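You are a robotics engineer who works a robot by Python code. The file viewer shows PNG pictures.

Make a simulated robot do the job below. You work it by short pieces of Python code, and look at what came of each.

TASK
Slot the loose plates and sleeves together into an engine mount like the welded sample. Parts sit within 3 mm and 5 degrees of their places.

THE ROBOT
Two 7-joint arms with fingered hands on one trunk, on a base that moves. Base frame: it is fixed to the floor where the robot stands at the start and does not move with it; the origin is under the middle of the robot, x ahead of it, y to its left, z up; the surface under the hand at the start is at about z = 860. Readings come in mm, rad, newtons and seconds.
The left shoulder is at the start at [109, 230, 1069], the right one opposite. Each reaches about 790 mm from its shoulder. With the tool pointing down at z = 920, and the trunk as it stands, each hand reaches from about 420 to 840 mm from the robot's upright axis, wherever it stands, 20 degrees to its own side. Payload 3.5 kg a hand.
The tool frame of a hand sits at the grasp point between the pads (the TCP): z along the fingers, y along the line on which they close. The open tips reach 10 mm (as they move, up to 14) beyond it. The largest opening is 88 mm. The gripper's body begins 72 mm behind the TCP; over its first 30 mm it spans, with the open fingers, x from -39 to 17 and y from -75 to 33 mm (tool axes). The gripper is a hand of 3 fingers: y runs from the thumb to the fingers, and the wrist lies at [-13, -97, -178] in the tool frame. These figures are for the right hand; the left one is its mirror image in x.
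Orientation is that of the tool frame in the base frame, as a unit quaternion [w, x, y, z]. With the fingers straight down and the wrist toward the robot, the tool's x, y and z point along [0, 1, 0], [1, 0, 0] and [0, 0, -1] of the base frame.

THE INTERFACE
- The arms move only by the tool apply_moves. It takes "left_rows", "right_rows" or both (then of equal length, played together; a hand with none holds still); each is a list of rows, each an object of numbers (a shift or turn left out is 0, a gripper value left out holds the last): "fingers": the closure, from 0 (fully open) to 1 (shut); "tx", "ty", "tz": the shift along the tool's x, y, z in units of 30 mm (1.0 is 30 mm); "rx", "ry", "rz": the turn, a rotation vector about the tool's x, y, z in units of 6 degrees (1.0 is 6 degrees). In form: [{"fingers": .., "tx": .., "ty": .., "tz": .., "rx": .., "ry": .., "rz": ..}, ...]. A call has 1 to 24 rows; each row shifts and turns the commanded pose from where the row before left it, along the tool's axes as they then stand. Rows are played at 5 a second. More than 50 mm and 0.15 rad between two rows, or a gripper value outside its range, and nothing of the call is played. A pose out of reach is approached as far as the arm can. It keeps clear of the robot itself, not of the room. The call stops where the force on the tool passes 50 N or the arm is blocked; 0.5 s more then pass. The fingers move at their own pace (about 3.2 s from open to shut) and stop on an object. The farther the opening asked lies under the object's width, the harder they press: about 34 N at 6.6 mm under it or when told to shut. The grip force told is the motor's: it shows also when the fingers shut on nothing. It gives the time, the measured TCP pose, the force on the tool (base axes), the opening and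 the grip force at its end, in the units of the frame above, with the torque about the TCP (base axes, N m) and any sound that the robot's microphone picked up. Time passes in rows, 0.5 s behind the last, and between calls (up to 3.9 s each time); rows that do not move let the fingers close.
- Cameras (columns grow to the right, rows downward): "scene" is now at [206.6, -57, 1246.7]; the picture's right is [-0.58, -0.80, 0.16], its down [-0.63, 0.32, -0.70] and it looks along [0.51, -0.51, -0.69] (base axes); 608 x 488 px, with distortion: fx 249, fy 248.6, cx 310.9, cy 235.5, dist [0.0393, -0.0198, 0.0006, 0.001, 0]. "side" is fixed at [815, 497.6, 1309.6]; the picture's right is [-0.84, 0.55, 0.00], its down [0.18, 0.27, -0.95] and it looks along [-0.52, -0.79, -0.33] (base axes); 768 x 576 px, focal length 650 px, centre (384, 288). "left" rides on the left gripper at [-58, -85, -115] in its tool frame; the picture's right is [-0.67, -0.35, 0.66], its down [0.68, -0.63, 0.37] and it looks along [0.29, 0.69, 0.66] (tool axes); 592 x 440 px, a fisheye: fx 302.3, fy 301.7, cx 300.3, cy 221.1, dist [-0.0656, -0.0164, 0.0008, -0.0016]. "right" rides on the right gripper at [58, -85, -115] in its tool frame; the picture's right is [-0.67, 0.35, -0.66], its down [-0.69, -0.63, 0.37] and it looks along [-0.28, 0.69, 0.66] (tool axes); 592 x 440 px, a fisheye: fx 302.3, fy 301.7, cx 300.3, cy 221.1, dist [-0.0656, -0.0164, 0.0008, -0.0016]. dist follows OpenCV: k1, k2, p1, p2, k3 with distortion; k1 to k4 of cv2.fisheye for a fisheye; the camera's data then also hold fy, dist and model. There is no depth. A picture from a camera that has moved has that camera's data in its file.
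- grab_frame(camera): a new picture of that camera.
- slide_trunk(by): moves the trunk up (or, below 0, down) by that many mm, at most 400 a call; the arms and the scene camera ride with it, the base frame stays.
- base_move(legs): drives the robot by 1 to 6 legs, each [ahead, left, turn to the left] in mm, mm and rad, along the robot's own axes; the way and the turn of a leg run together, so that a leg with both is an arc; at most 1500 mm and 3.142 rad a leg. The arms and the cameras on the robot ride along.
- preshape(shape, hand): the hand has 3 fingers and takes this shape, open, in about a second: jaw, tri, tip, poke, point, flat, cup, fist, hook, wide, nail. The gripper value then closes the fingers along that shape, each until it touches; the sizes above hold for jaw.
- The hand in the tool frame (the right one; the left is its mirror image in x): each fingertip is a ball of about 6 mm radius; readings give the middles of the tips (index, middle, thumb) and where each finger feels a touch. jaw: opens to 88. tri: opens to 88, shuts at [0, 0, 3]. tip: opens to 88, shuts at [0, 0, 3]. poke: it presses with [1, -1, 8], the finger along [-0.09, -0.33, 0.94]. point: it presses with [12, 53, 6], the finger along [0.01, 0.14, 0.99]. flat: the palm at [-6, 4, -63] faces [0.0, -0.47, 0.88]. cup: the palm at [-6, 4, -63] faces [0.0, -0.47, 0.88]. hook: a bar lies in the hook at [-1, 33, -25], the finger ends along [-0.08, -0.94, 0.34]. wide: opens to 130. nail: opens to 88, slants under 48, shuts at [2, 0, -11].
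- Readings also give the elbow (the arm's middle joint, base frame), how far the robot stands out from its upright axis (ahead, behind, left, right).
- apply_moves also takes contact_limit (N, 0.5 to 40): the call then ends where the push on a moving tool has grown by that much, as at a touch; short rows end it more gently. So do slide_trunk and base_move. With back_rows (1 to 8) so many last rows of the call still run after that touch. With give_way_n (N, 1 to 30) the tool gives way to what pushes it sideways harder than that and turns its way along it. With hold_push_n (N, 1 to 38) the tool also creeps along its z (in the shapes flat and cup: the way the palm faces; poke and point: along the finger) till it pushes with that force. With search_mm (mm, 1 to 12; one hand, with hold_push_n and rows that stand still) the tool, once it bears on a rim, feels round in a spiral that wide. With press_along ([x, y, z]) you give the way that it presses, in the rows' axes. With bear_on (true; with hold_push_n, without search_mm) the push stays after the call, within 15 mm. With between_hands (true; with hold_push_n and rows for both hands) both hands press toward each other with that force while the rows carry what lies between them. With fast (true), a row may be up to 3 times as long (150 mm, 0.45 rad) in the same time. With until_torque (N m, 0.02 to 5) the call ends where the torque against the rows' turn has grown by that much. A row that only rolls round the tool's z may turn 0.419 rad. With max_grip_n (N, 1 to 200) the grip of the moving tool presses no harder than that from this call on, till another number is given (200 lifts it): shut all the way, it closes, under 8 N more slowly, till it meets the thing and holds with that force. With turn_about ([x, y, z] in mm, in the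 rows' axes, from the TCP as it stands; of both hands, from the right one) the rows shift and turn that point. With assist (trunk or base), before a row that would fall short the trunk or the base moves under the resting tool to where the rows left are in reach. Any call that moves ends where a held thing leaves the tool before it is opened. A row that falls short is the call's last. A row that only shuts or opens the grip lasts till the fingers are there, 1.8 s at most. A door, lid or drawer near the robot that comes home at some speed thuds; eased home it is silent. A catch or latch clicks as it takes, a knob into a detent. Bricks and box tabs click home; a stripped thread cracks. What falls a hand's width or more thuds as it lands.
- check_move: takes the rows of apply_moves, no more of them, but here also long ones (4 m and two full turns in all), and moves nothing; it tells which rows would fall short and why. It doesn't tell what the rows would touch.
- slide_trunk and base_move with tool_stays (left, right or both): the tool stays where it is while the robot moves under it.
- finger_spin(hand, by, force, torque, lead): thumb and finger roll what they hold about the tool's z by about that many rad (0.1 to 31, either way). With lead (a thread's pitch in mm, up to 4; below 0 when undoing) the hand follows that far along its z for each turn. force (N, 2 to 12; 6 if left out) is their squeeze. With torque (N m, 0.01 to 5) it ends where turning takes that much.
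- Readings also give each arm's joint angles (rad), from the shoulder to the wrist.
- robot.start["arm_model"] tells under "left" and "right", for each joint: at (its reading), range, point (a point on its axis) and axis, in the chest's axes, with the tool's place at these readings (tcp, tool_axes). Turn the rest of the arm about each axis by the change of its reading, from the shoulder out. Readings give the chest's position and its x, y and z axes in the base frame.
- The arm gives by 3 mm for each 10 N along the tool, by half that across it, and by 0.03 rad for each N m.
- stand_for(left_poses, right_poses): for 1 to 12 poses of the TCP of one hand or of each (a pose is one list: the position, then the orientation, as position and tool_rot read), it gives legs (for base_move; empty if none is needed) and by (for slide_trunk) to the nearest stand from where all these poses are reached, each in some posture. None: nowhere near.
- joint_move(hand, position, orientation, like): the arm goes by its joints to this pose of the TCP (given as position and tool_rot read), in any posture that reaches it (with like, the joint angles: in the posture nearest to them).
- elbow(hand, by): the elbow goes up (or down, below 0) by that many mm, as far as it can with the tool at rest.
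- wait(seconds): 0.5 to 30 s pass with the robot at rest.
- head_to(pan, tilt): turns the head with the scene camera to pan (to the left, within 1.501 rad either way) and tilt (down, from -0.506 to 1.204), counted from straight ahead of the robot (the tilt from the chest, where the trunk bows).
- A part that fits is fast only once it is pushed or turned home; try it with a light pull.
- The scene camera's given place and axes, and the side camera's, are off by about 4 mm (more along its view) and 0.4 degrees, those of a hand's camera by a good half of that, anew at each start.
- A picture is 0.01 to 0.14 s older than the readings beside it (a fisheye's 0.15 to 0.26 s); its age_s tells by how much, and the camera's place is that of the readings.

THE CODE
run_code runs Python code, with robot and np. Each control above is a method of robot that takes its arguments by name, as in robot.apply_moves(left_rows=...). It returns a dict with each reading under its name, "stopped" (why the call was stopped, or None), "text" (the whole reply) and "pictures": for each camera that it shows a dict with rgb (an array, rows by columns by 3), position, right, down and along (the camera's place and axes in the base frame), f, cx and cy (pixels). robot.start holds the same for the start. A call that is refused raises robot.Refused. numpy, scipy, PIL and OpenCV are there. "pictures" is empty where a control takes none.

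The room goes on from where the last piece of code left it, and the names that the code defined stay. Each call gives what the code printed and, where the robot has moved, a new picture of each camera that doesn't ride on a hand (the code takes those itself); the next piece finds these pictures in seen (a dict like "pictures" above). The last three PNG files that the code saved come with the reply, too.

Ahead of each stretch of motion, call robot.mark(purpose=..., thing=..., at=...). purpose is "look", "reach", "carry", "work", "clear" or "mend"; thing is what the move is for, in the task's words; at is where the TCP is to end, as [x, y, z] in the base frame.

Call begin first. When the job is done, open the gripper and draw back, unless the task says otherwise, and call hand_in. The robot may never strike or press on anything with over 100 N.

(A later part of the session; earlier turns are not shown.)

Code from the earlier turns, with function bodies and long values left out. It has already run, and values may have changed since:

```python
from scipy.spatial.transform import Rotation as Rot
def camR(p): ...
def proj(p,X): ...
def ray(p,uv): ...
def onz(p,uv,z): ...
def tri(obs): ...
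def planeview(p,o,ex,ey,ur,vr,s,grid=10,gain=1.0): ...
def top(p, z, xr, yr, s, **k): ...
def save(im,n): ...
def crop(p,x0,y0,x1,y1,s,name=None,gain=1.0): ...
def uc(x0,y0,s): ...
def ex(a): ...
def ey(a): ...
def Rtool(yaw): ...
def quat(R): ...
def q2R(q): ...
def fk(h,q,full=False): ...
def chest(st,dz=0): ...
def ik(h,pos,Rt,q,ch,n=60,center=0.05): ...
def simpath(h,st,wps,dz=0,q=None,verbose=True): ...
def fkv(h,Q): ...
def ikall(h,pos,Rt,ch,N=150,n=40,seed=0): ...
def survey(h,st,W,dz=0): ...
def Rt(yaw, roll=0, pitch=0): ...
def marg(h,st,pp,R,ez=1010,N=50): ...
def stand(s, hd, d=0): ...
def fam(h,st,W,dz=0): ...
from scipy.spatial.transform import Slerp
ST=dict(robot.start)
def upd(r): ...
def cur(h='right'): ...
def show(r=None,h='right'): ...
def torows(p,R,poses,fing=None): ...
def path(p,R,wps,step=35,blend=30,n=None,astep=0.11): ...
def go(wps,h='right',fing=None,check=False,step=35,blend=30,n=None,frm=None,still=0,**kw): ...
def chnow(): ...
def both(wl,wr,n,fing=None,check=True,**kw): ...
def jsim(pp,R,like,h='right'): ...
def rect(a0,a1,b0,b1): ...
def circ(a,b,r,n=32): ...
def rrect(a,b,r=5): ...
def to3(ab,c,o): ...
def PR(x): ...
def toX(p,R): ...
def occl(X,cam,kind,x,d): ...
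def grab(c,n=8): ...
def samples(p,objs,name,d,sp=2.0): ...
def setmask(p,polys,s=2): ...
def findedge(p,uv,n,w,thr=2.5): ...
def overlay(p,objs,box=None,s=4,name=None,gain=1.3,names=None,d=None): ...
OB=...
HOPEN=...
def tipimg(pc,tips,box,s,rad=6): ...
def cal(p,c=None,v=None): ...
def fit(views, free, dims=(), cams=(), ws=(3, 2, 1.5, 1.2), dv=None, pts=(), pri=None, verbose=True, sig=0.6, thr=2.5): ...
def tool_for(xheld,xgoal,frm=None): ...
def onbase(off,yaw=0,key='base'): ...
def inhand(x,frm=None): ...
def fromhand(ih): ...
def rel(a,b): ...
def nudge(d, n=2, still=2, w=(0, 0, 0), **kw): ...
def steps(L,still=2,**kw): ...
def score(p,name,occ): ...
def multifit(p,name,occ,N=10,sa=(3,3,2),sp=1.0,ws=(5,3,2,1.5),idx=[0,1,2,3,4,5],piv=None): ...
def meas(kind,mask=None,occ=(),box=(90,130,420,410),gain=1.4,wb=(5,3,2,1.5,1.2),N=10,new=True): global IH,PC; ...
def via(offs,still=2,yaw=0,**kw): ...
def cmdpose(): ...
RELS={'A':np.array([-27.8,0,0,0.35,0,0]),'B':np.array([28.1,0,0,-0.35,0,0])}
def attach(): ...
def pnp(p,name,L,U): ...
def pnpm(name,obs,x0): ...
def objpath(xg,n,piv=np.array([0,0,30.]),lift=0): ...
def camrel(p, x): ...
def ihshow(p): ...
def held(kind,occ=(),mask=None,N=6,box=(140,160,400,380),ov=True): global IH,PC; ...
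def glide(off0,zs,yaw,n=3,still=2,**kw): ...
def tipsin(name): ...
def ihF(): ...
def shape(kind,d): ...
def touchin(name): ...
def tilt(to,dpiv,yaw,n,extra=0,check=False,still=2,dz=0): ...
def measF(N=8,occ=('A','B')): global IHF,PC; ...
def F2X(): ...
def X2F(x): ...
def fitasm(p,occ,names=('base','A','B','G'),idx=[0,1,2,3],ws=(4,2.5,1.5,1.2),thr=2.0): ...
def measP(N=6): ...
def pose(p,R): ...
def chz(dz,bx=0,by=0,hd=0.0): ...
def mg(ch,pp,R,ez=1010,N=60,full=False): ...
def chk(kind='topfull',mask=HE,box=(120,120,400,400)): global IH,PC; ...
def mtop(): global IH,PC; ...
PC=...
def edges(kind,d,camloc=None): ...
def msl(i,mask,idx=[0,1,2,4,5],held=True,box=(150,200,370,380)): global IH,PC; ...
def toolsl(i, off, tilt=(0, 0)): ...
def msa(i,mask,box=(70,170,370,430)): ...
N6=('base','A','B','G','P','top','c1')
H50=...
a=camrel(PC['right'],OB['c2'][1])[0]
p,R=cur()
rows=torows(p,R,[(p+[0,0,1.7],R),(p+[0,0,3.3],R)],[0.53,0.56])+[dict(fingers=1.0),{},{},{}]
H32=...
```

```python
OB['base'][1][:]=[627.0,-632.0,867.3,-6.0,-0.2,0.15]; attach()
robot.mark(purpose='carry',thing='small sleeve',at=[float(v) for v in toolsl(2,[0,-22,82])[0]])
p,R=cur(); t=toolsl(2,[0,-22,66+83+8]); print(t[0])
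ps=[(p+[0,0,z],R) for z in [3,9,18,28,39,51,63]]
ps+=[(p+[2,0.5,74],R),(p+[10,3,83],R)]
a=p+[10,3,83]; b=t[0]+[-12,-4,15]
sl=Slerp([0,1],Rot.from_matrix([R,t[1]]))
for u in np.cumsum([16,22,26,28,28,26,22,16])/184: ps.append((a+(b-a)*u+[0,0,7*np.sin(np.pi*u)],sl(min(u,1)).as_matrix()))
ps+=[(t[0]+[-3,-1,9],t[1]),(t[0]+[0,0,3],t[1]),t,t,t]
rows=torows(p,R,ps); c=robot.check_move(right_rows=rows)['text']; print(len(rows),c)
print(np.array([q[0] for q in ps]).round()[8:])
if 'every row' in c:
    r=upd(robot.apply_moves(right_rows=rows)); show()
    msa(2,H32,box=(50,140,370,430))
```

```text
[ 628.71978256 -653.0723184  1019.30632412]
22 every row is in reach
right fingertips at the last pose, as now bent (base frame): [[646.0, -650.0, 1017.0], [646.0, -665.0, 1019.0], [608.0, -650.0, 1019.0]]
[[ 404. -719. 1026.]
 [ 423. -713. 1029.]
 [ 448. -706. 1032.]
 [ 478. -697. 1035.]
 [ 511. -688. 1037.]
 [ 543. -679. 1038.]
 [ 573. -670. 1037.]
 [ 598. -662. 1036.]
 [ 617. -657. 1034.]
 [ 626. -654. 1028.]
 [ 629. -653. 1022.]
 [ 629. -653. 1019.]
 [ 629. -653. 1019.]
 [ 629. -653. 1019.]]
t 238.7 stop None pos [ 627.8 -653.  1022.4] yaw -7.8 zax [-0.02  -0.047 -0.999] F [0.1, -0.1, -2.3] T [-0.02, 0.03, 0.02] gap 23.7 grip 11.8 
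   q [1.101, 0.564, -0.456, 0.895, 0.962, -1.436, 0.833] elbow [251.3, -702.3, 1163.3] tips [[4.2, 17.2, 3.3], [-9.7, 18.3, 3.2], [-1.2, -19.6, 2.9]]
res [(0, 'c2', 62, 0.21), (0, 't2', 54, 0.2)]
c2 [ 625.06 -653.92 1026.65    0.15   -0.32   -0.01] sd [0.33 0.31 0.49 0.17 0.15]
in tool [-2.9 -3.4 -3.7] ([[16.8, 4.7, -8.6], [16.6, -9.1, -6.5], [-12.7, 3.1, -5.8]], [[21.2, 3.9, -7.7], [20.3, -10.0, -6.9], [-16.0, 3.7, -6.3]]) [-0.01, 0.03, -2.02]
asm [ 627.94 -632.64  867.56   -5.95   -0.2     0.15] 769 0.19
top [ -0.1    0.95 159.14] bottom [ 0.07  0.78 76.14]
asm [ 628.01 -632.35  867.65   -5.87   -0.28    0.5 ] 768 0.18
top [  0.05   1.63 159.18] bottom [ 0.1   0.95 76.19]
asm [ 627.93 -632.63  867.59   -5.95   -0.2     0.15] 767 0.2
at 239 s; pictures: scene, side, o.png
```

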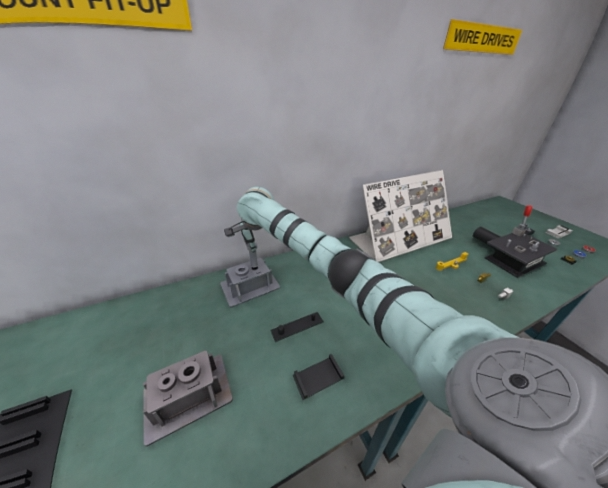

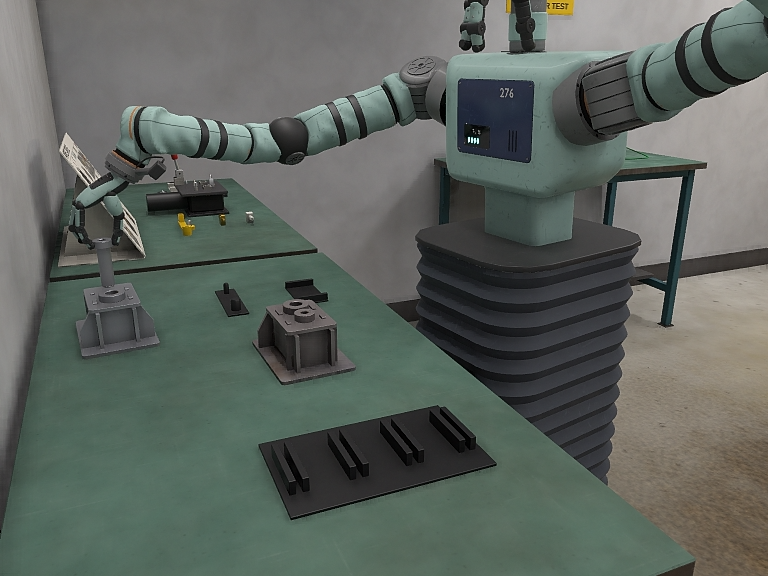

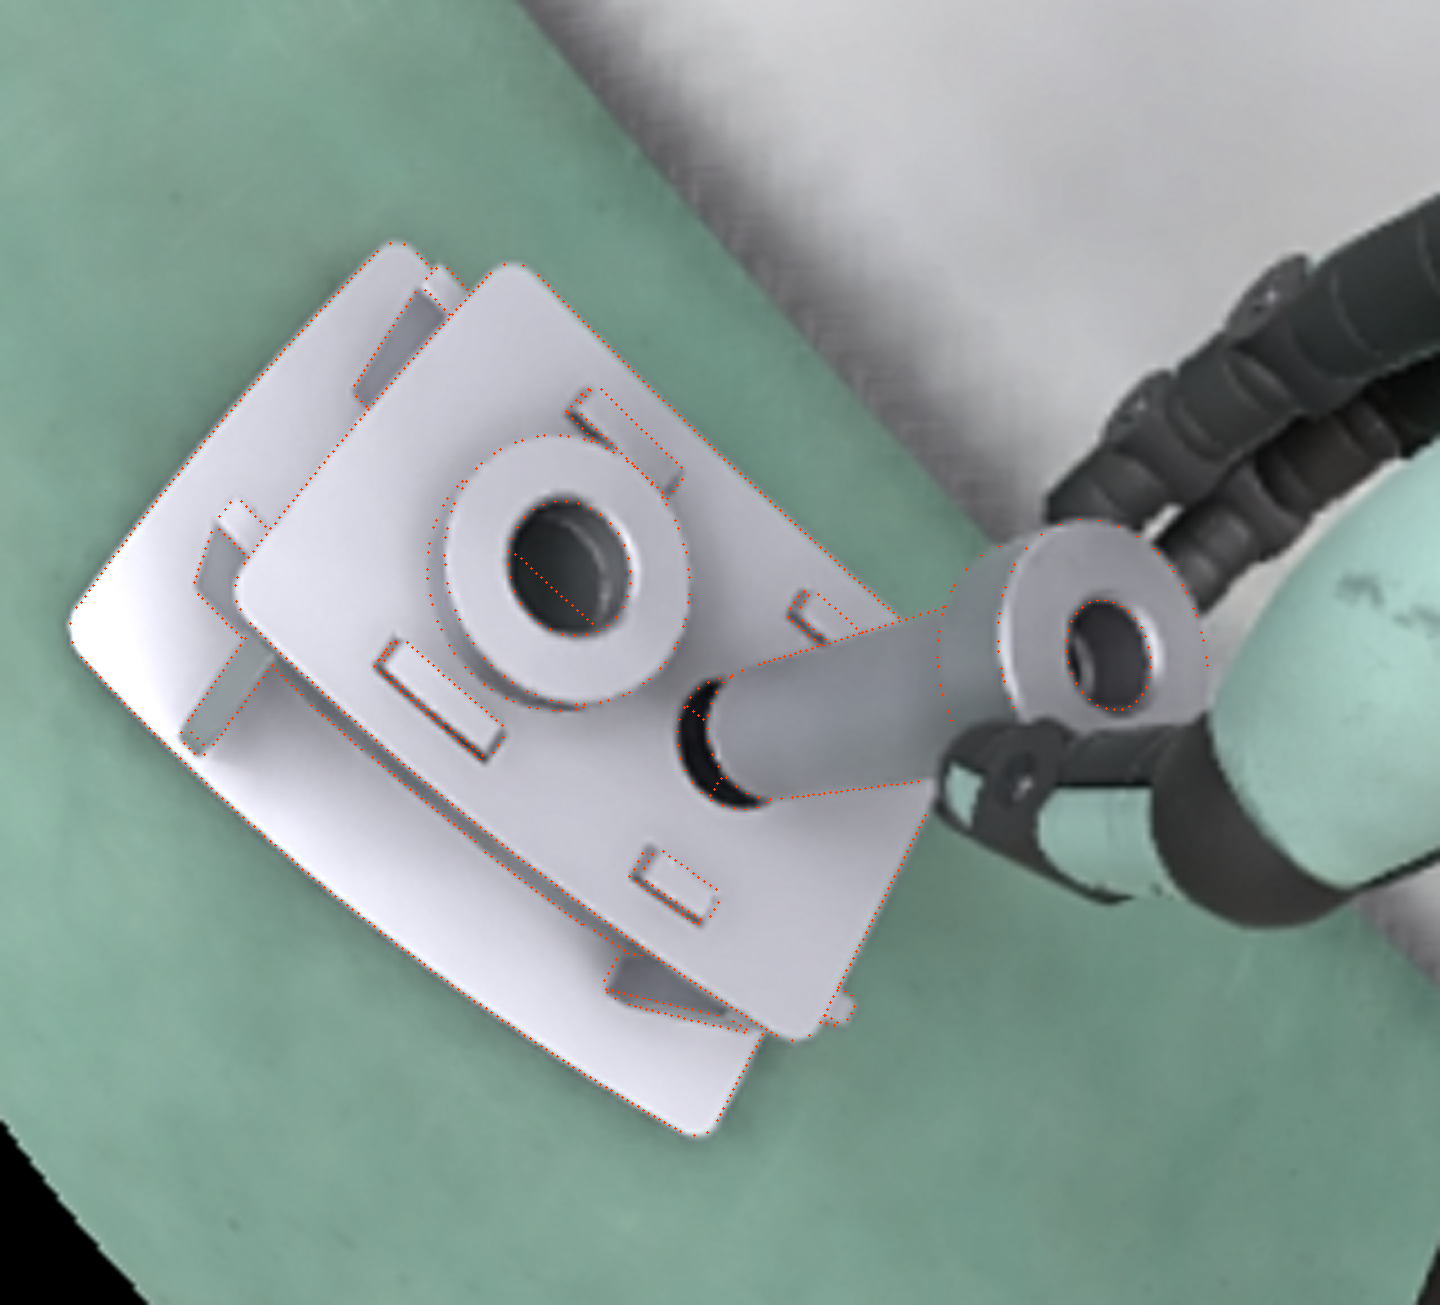

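```python
steps([[0,-0.8,-2.0],[0,0,-3.5],[0,0,-2.0]])
msa(2,H32,box=(50,140,370,430))
o,Ro=PR(OB['c2'][1]); b,Rb=PR(OB['base'][1]); e=Rb.T@(o-83*Ro[:,2]-b)-[0,-22,0]
if np.hypot(*e[:2])<1.3 and 66<e[2]<72:
    d=(e[2]-7.5-1-7.5-6)/11
    steps([[-0.7*e[0],-0.7*e[1],-1.0]]+[[0,0,-1.5]]*5+[[0,0,-3]]+[[0,-0.04,-d]]*11+[[0,0,-3]],contact_limit=3)
    msa(2,H32,box=(50,110,370,430))
```

```text
t 239.9 stop None pos [ 628.5 -653.7 1012.6] yaw -7.8 zax [-0.02  -0.047 -0.999] F [0.7, 0.7, -1.1] T [0.01, -0.02, -0.01] gap 21.3 grip 11.1 
   q [1.091, 0.559, -0.461, 0.883, 0.949, -1.41, 0.824] elbow [252.6, -697.7, 1161.4] tips [[4.8, 15.3, 3.5], [-9.1, 18.7, 2.1], [-2.0, -21.3, 3.5]]
res [(0, 'c2', 60, 0.3), (0, 't2', 54, 0.17)]
c2 [ 625.24 -656.39 1015.91    0.15   -0.51    0.58] sd [0.34 0.34 0.52 0.17 0.16]
in tool [-3.6 -3.4 -3.1] ([[18.0, 4.6, -7.9], [16.6, -6.9, -6.1], [-13.5, 2.6, -4.9]], [[19.5, 5.3, -7.4], [21.0, -8.8, -5.3], [-17.7, 3.8, -6.3]]) [-0.2, 0.38, -1.75]
asm [ 628.47 -633.04  866.01   -6.     -0.2     0.15] 802 0.19
top [ -0.25  -1.16 149.97] bottom [ 0.11 -0.47 66.97]
asm [ 628.57 -632.73  866.15   -5.92   -0.34    0.52] 802 0.18
top [  0.01  -0.5  149.98] bottom [ 0.17 -0.35 66.98]
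asm [ 628.47 -633.04  866.01   -5.99   -0.2     0.15] 800 0.21
t 244.3 stop None pos [ 629.7 -653.2  953.4] yaw -7.8 zax [-0.02  -0.047 -0.999] F [-0.2, -0.4, -2.8] T [0.02, 0.0, 0.02] gap 22.3 grip 11.3 
   q [1.054, 0.504, -0.497, 0.757, 0.869, -1.22, 0.756] elbow [247.6, -687.4, 1145.8] tips [[4.8, 15.3, 3.5], [-9.4, 17.3, 3.0], [1.1, -21.1, 2.5]]
res [(0, 'c2', 63, 0.31), (0, 't2', 27, 0.83)]
c2 [ 624.04 -654.02  957.44    0.15    1.48    5.42] sd [0.36 0.34 0.55 0.31 0.21]
in tool [-2.4 -3.8 -3.9] ([[16.8, 2.2, -8.3], [15.4, -8.8, -5.6], [-13.1, 2.1, -7.1]], [[20.0, 3.4, -7.8], [20.0, -10.7, -5.3], [-16.6, 5.0, -7.2]]) [0.06, -0.16, -1.97]
asm [ 626.49 -632.15  866.18   -5.9    -0.2     0.15] 969 0.21
top [ 0.13  0.23 91.32] bottom [-3.11  7.58  8.71]
asm [ 626.51 -632.01  866.11   -5.86   -0.18    0.34] 975 0.2
top [ 0.09  0.39 91.46] bottom [-3.12  7.47  8.83]
asm [ 626.49 -632.14  866.17   -5.89   -0.2     0.15] 969 0.21
at 244 s; pictures: scene, side, o.png
```

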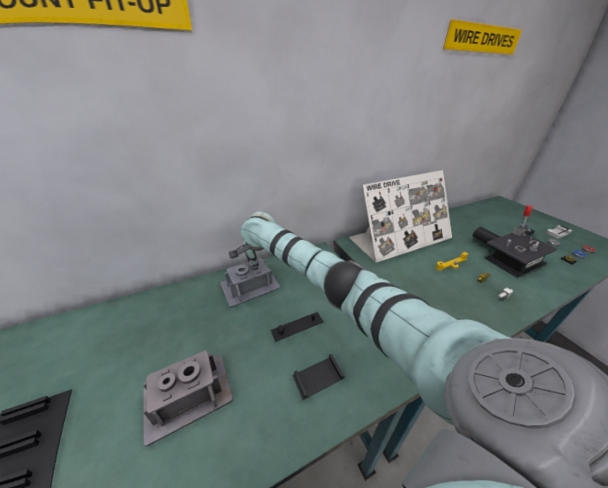

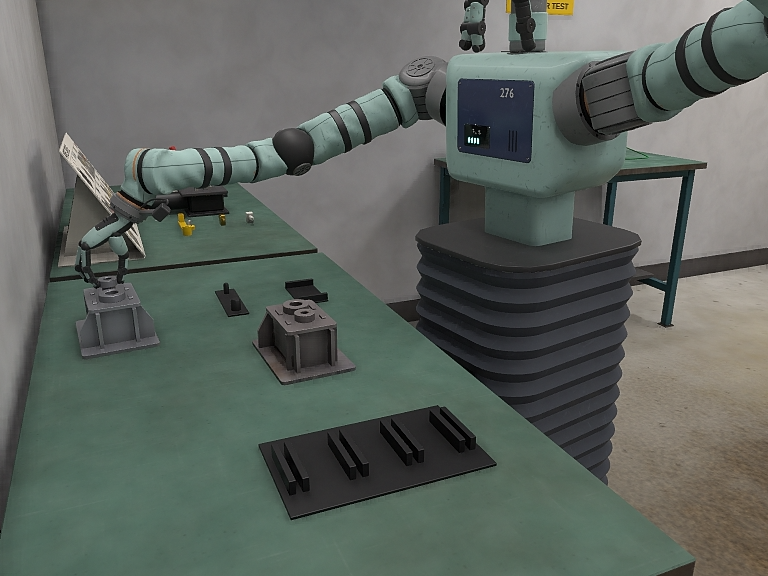

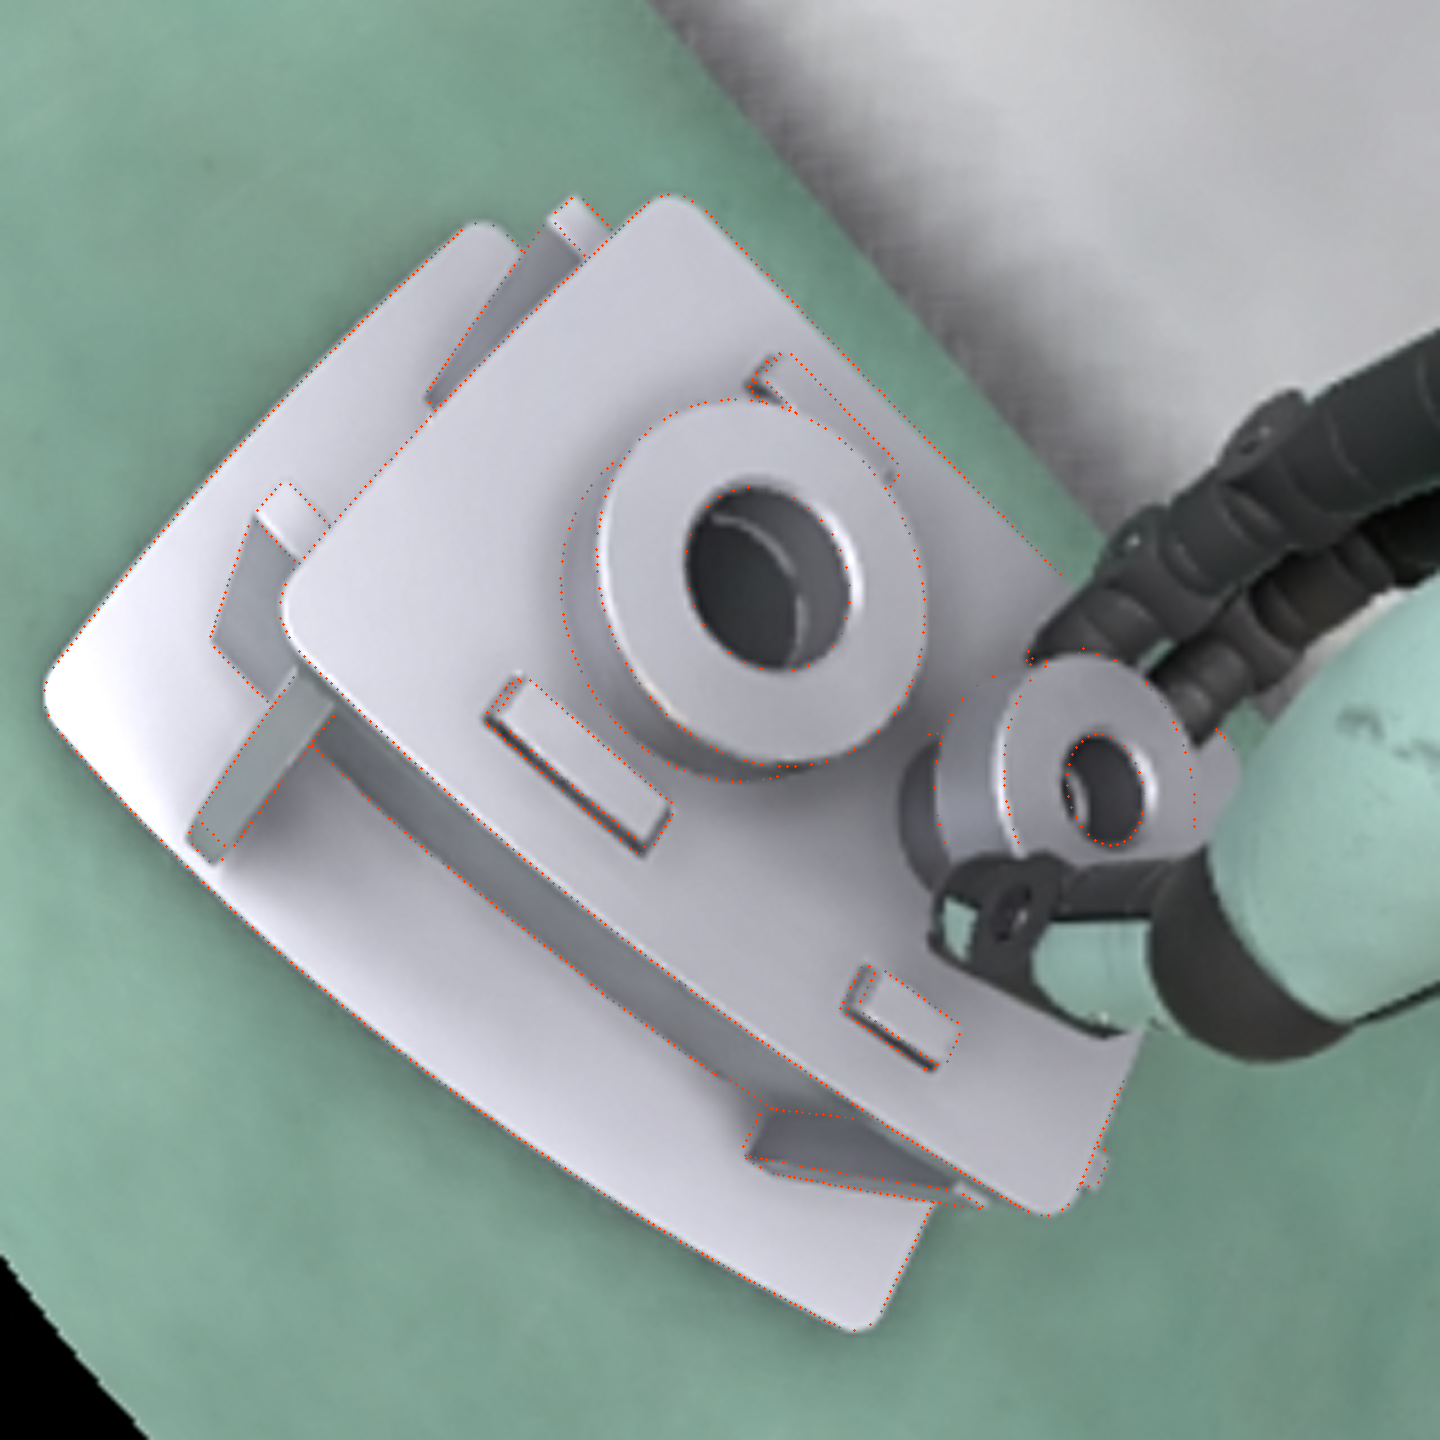

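```python
def mcol(mask,z,box=(150,150,370,380)):
    global PC
    PC={k:grab(k) for k in ['right','scene','side']}; pr=PC['right']; setmask(pr,mask)
    OB['c2'][1][:]=onbase([0,-22,z])
    fitasm(pr,['c2','t2'],names=N6,ws=(5,3,2,1.5,1.2))
    OB['c2'][1][:]=onbase([0,-22,z])
    fit([(pr,['c2'],['t2'])],{'c2':[2]},ws=(6,4,2),thr=1.5,verbose=False)
    fit([(pr,['c2'],['t2'])],{'c2':[0,1,2,4,5]},ws=(2,1.5,1.2),thr=1.5)
    print('rel',rel('c2','base').round(2),ST.get('right_mean force'))
    overlay(pr,{k:OB[k] for k in N6+('c2',)},box=box,s=5,name='o.png',gain=1.4)
mcol(H32,91.4)
if np.abs(rel('c2','base')[4:]).max()<2.5:
    steps([[0,-0.1,-1.5]]*2+[[0,0,-1.2]]*6,contact_limit=3)
    mcol(H32,82)
```

```text
asm [ 626.5  -632.14  866.16   -5.9    -0.2     0.15] 980 0.22
res [(0, 'c2', 63, 0.28)]
c2 [ 624.94 -654.9   955.72   -5.9    -0.97    0.64] sd [0.45 0.46 0.71 0.97 0.91]
rel [  1.1  -22.56  89.61   0.    -0.77   0.49] [0.06, -0.16, -1.97]
t 246.5 stop None pos [ 628.5 -652.9  944.6] yaw -7.8 zax [-0.02  -0.047 -0.999] F [1.8, 1.0, -0.9] T [0.02, 0.0, 0.02] gap 22.8 grip 10.9 
   q [1.049, 0.497, -0.503, 0.735, 0.859, -1.189, 0.742] elbow [246.3, -682.9, 1145.0] tips [[4.8, 15.3, 3.5], [-9.4, 17.3, 3.0], [1.1, -21.1, 2.5]]
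asm [ 628.66 -632.8   867.04   -5.87   -0.2     0.15] 1006 0.26
res [(0, 'c2', 66, 0.25)]
c2 [ 627.17 -656.14  947.14   -5.87   -0.88    1.37] sd [0.44 0.45 0.69 0.93 0.84]
rel [  1.18 -23.16  80.15   0.    -0.68   1.22] [0.23, 1.4, -1.57]
at 247 s; pictures: scene, side, o.png
```

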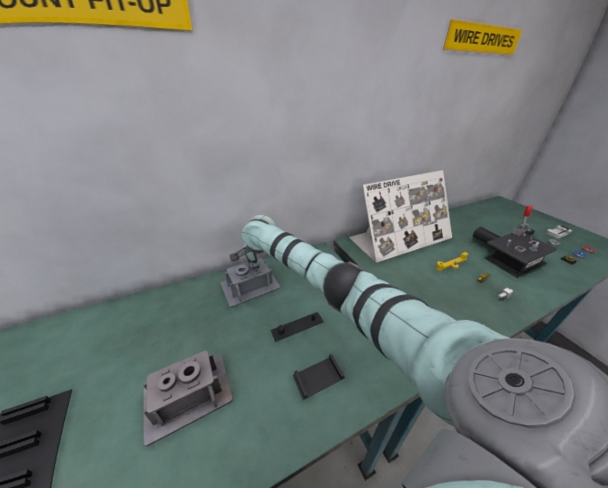

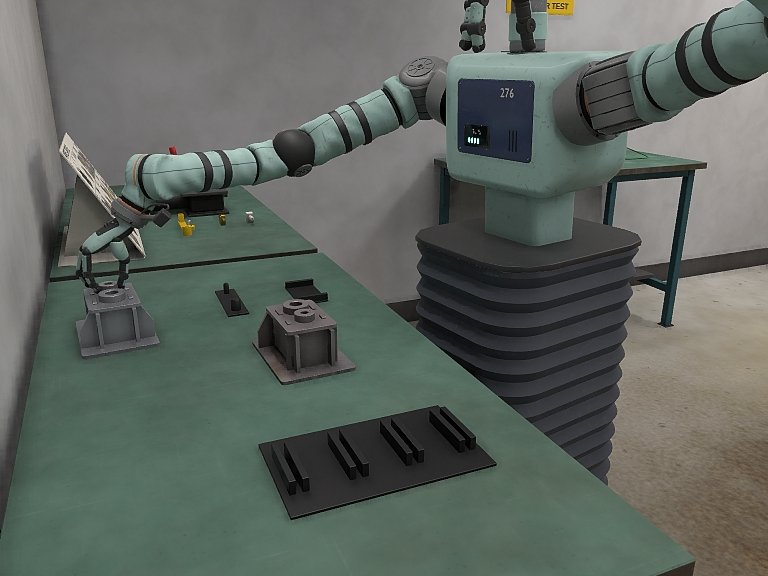

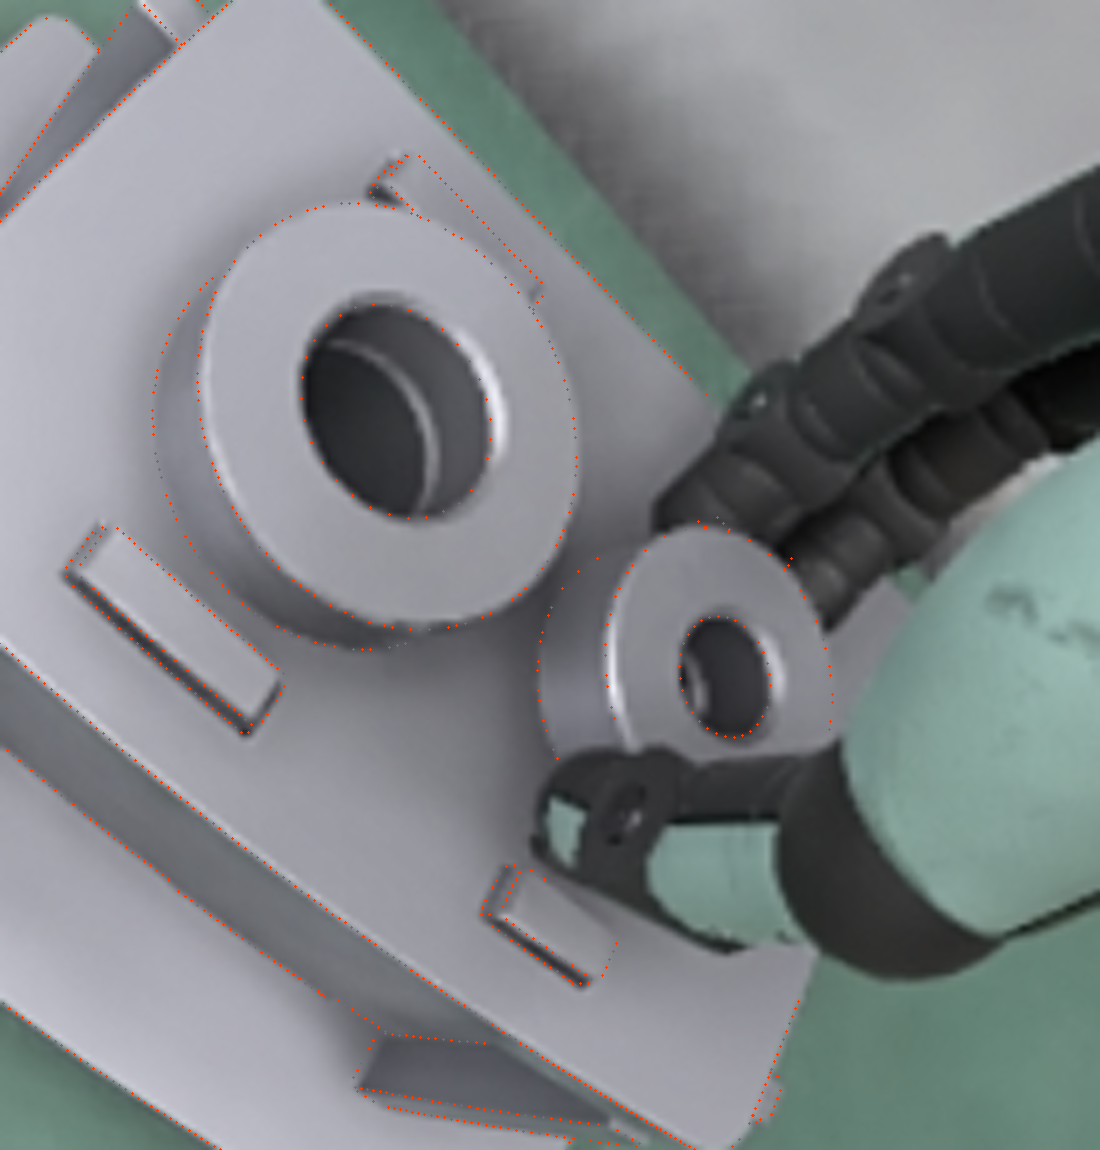

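```python
p,R=cur(); robot.mark(purpose='clear',thing='small sleeve',at=[480.,-650.,1060.])
r=upd(robot.apply_moves(right_rows=[dict(fingers=0.59),{},{}])); show(); print(r.get('heard'))
mcol(H32,78)
```

```text
t 248.4 stop None pos [ 628.7 -652.8  945. ] yaw -7.8 zax [-0.02  -0.047 -0.999] F [-0.1, 0.3, 0.9] T [-0.02, 0.03, 0.03] gap 35.5 grip 0.0 
   q [1.052, 0.496, -0.503, 0.73, 0.857, -1.187, 0.74] elbow [248.5, -686.0, 1143.3] tips [[5.3, 23.6, 4.1], [-8.5, 24.0, 3.5], [-1.1, -25.1, 3.5]]
None
asm [ 628.72 -632.82  867.05   -5.87   -0.2     0.15] 1021 0.27
res [(0, 'c2', 59, 0.19)]
c2 [ 625.64 -654.55  945.73   -5.87   -0.65    0.77] sd [0.63 0.63 0.97 0.96 0.97]
rel [ -0.57 -21.72  78.73   0.    -0.45   0.62] [-0.11, 0.3, -0.17]
at 248 s; pictures: scene, side, o.png
```

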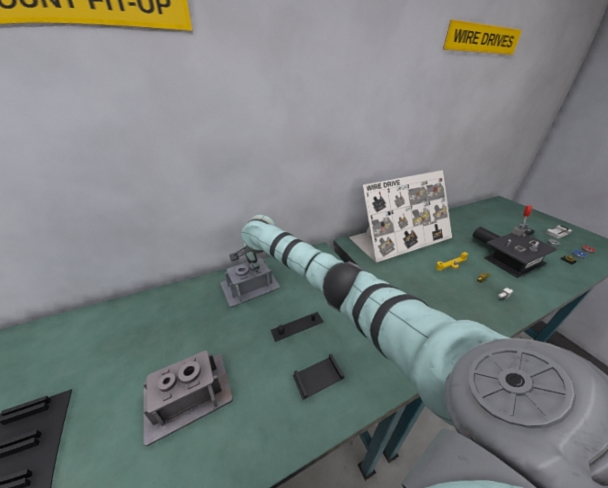

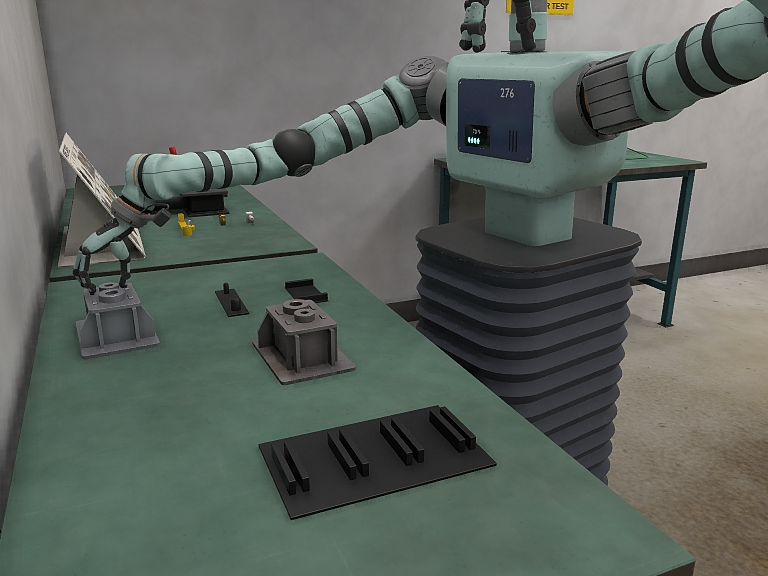

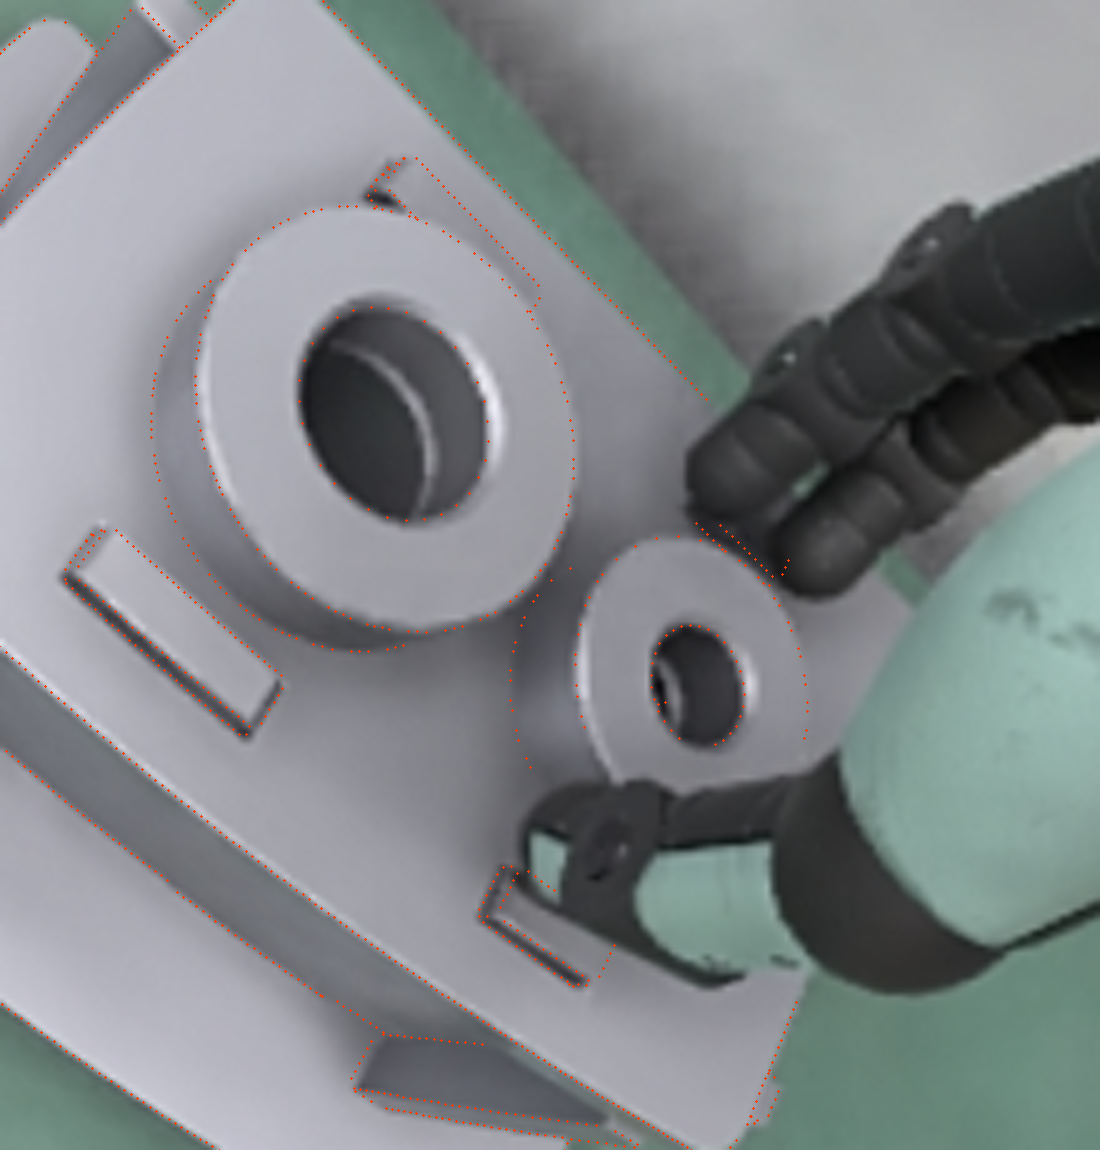

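```python
p,R=cur(); end=np.array([470.,-668.,1005.])
robot.mark(purpose='clear',thing='engine mount',at=[float(v) for v in end])
ps=[(p+[0,0,4],R),(p+[0,0,12],R),(p+[0,0,24],R)]+path(p+[0,0,24],R,[(p+[-8,0,52],R),(end,R)],n=10,blend=18)
ps+=[ps[-1]]*2
rows=torows(p,R,ps,[None]*3+list(np.linspace(0.53,0,10))+[None]*2)
c=robot.check_move(right_rows=rows)['text']; print(c)
if 'every row' in c:
    PL=PC['right']
    r=upd(robot.apply_moves(right_rows=rows)); show()
    PC={k:grab(k) for k in ['right','scene','side']}
    save(crop(PC['right'],0,0,592,440,2),'r.png')
```

```text
every row is in reach
right fingertips at the last pose, as now bent (base frame): [[495.0, -666.0, 1000.0], [493.0, -680.0, 1001.0], [445.0, -664.0, 1002.0]]
t 251.9 stop None pos [ 468.1 -666.6 1004.1] yaw -7.8 zax [-0.02  -0.047 -0.999] F [0.1, 0.1, -0.1] T [0.02, 0.02, 0.01] gap 84.9 grip 0.1 
   q [0.59, 0.805, -0.337, 1.813, 1.122, -1.833, 1.262] elbow [142.1, -800.0, 1092.2] tips [[5.2, 47.9, 3.1], [-9.5, 48.8, 4.1], [-0.2, -49.8, 1.4]]
at 252 s; pictures: scene, side, r.png
```

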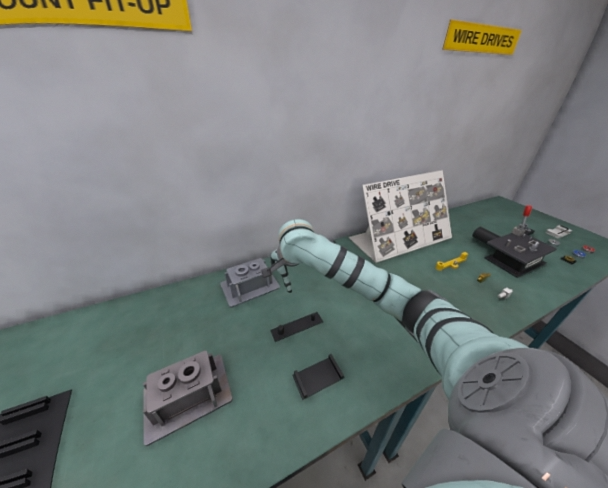

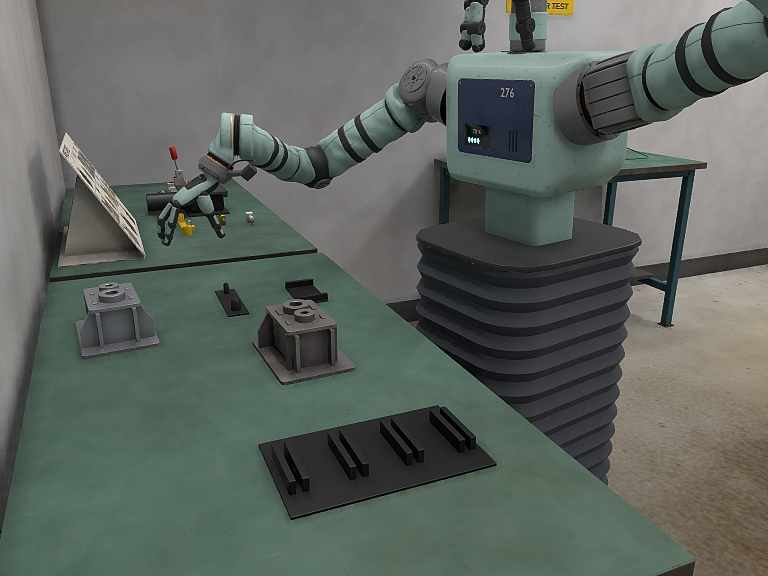

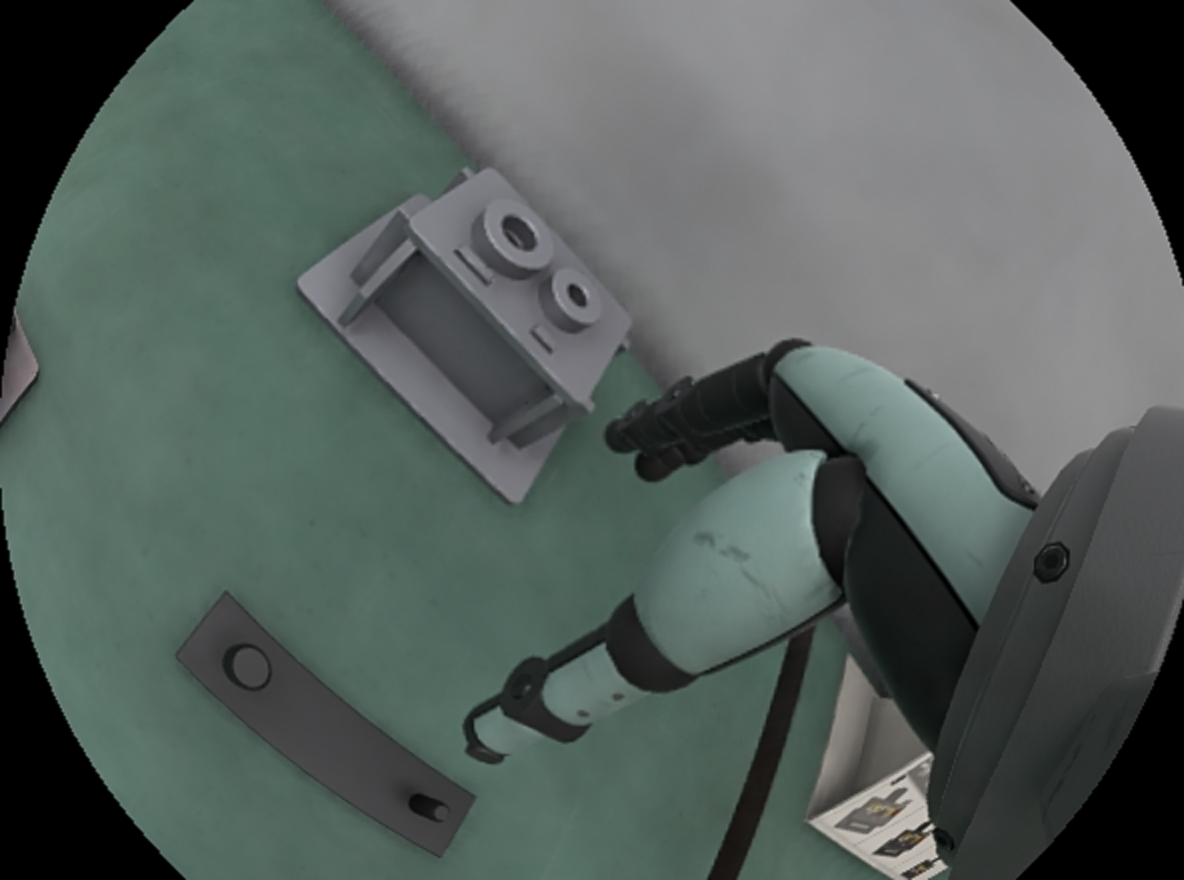

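```python
pr=PC['right']; setmask(pr,[HOPEN])
RELS['c2']=np.array([0,-22,77.2,0,0,0.]); N8=N6+('c2',); attach()
fitasm(pr,[],names=N8,ws=(5,3,2,1.5,1.2)); fitasm(pr,[],names=N8,idx=[0,1,2,3,4,5],ws=(1.5,1.2))
overlay(pr,{k:OB[k] for k in N8},s=6,name='o.png',gain=1.5)
for k in ['top','c1','c2']:
    fit([(pr,[k],[n for n in N8 if n!=k])],{k:[2]},ws=(3,2,1.5,1.2),verbose=False,thr=1.5); print(k,rel(k,'base').round(1)); attach()
mine=OB['base'][1].copy()
# same model on the sample
ims=[]
for cam,s in [('scene',7),('side',7)]:
    q=PC[cam]; best=None
    OB['base'][1][:]=[398,-375,866,169.7,0,0]
    if cam=='scene':
        c=[onz(cal(q),np.array([uv],float),943.5) for uv in [(189.5,370.5),(166.5,380.5)]]; c=[np.ravel(v) for v in c]; print(c)
        d=c[0]-c[1]; m=c[1]+d*22/42; S0=[m[0],m[1],866,np.degrees(np.arctan2(d[1],d[0]))-90,0,0]
    OB['base'][1][:]=S0
    fitasm(q,[],names=N8,ws=(5,4,3,2,1.5,1.2)); S0=OB['base'][1].copy()
    ims.append(overlay(q,{k:OB[k] for k in N8},s=s,name='s_%s.png'%cam,gain=1.5))
OB['base'][1][:]=mine; attach()
```

```text
asm [ 627.81 -633.    866.35   -5.95   -0.2     0.15] 759 0.2
asm [ 627.86 -632.92  866.4    -5.85   -0.29    0.29] 763 0.2
top [-0.  -0.  65.9 -0.   0.  -0. ]
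c1 [ 0.  20.  77.5 -0.   0.  -0. ]
c2 [  0.  -22.   77.9  -0.    0.   -0. ]
[array([ 393.27007351, -395.8443542 ,  943.5       ]), array([ 399.62553484, -353.40630316,  943.5       ])]
asm [ 397.91 -374.19  865.05 -187.63    0.      0.  ] 515 0.18
asm [ 398.56 -371.07  868.37 -187.91    0.      0.  ] 554 0.23
at 252 s; pictures: o.png, s_scene.png, s_side.png
```

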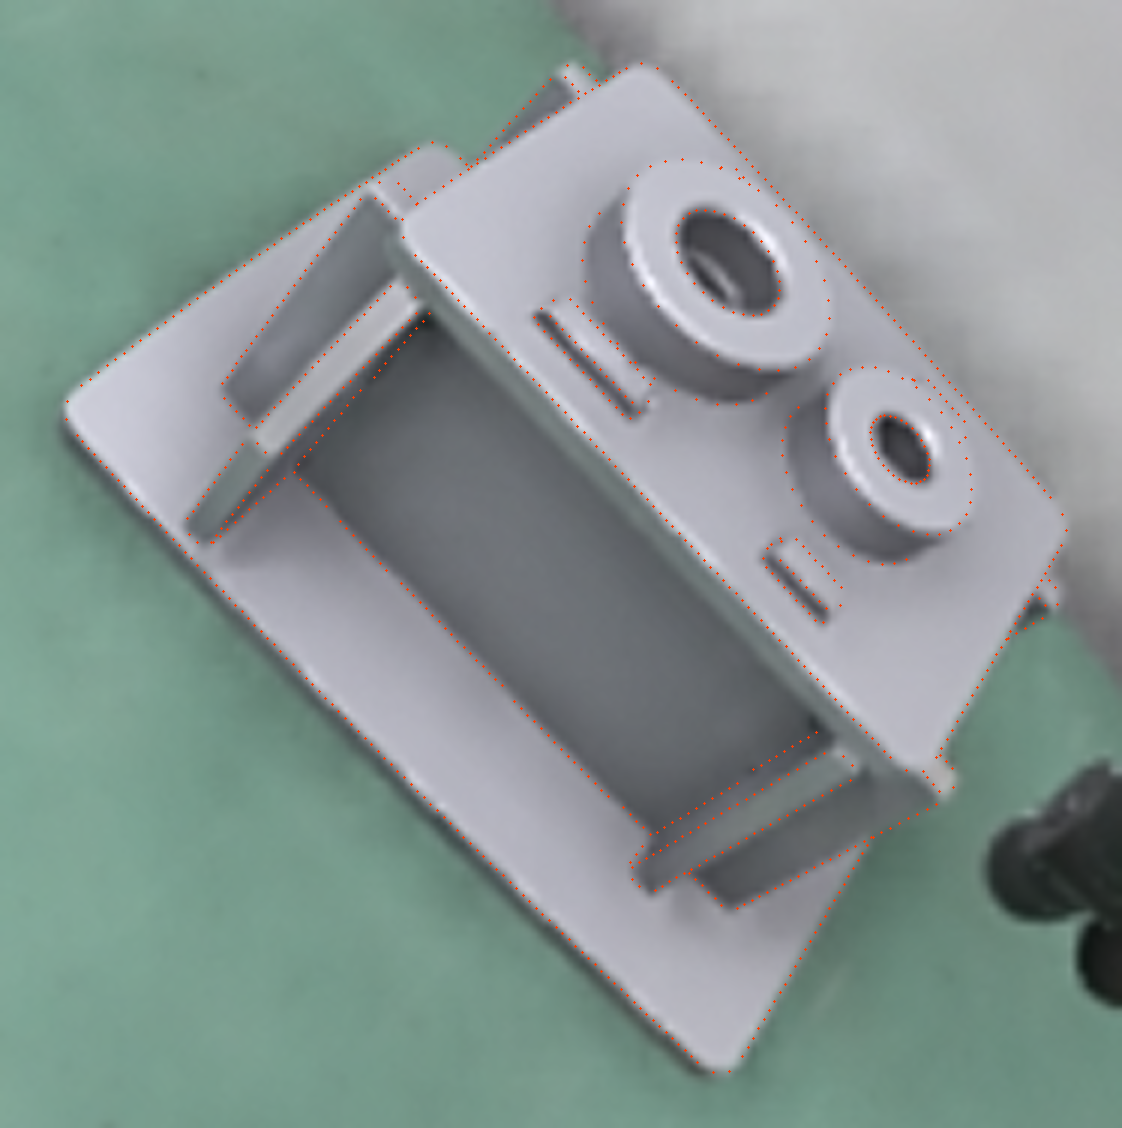

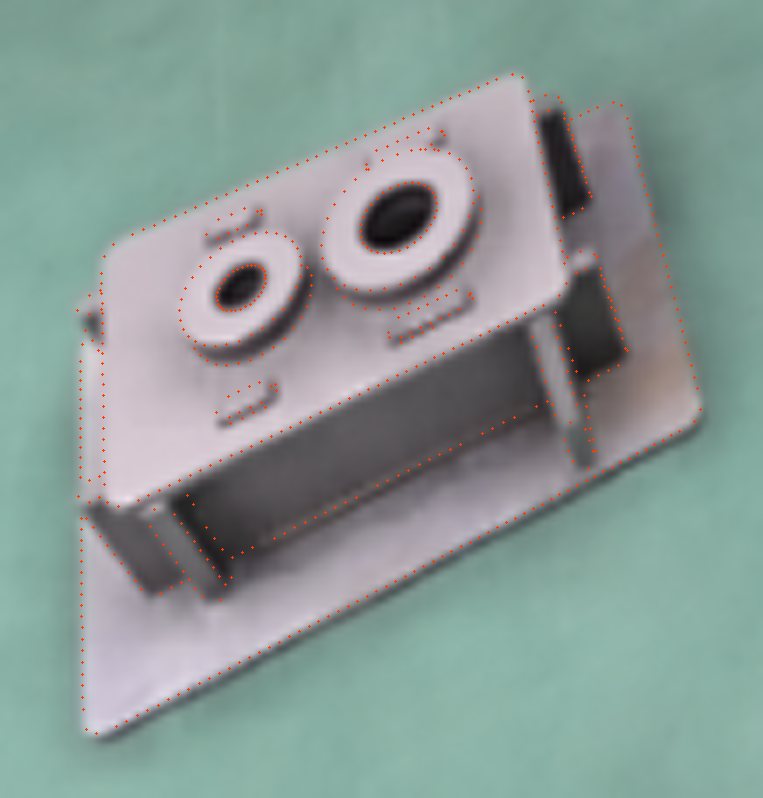

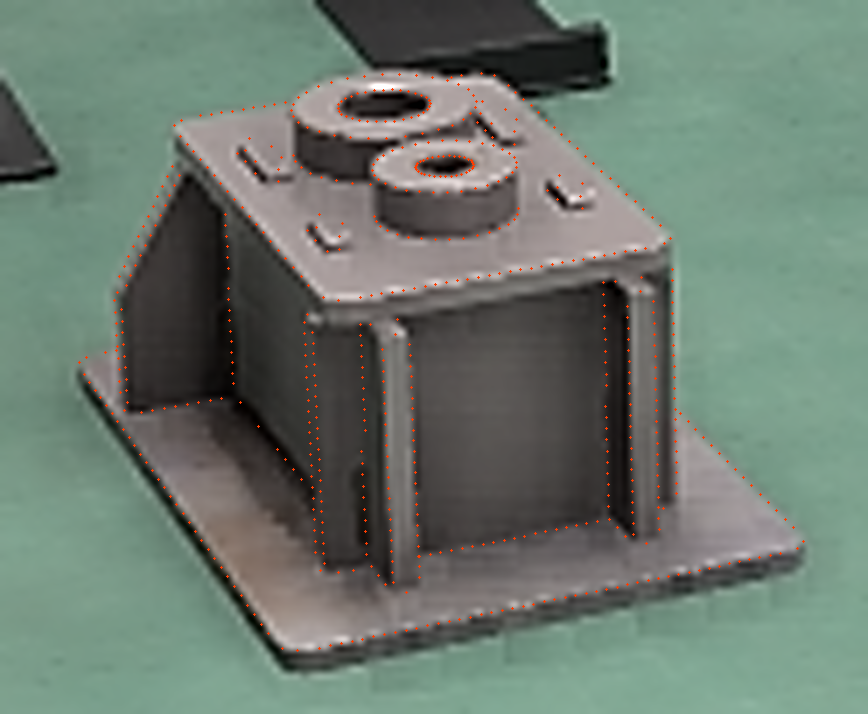

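Request:
hand_in()

```text
Handed in.
```

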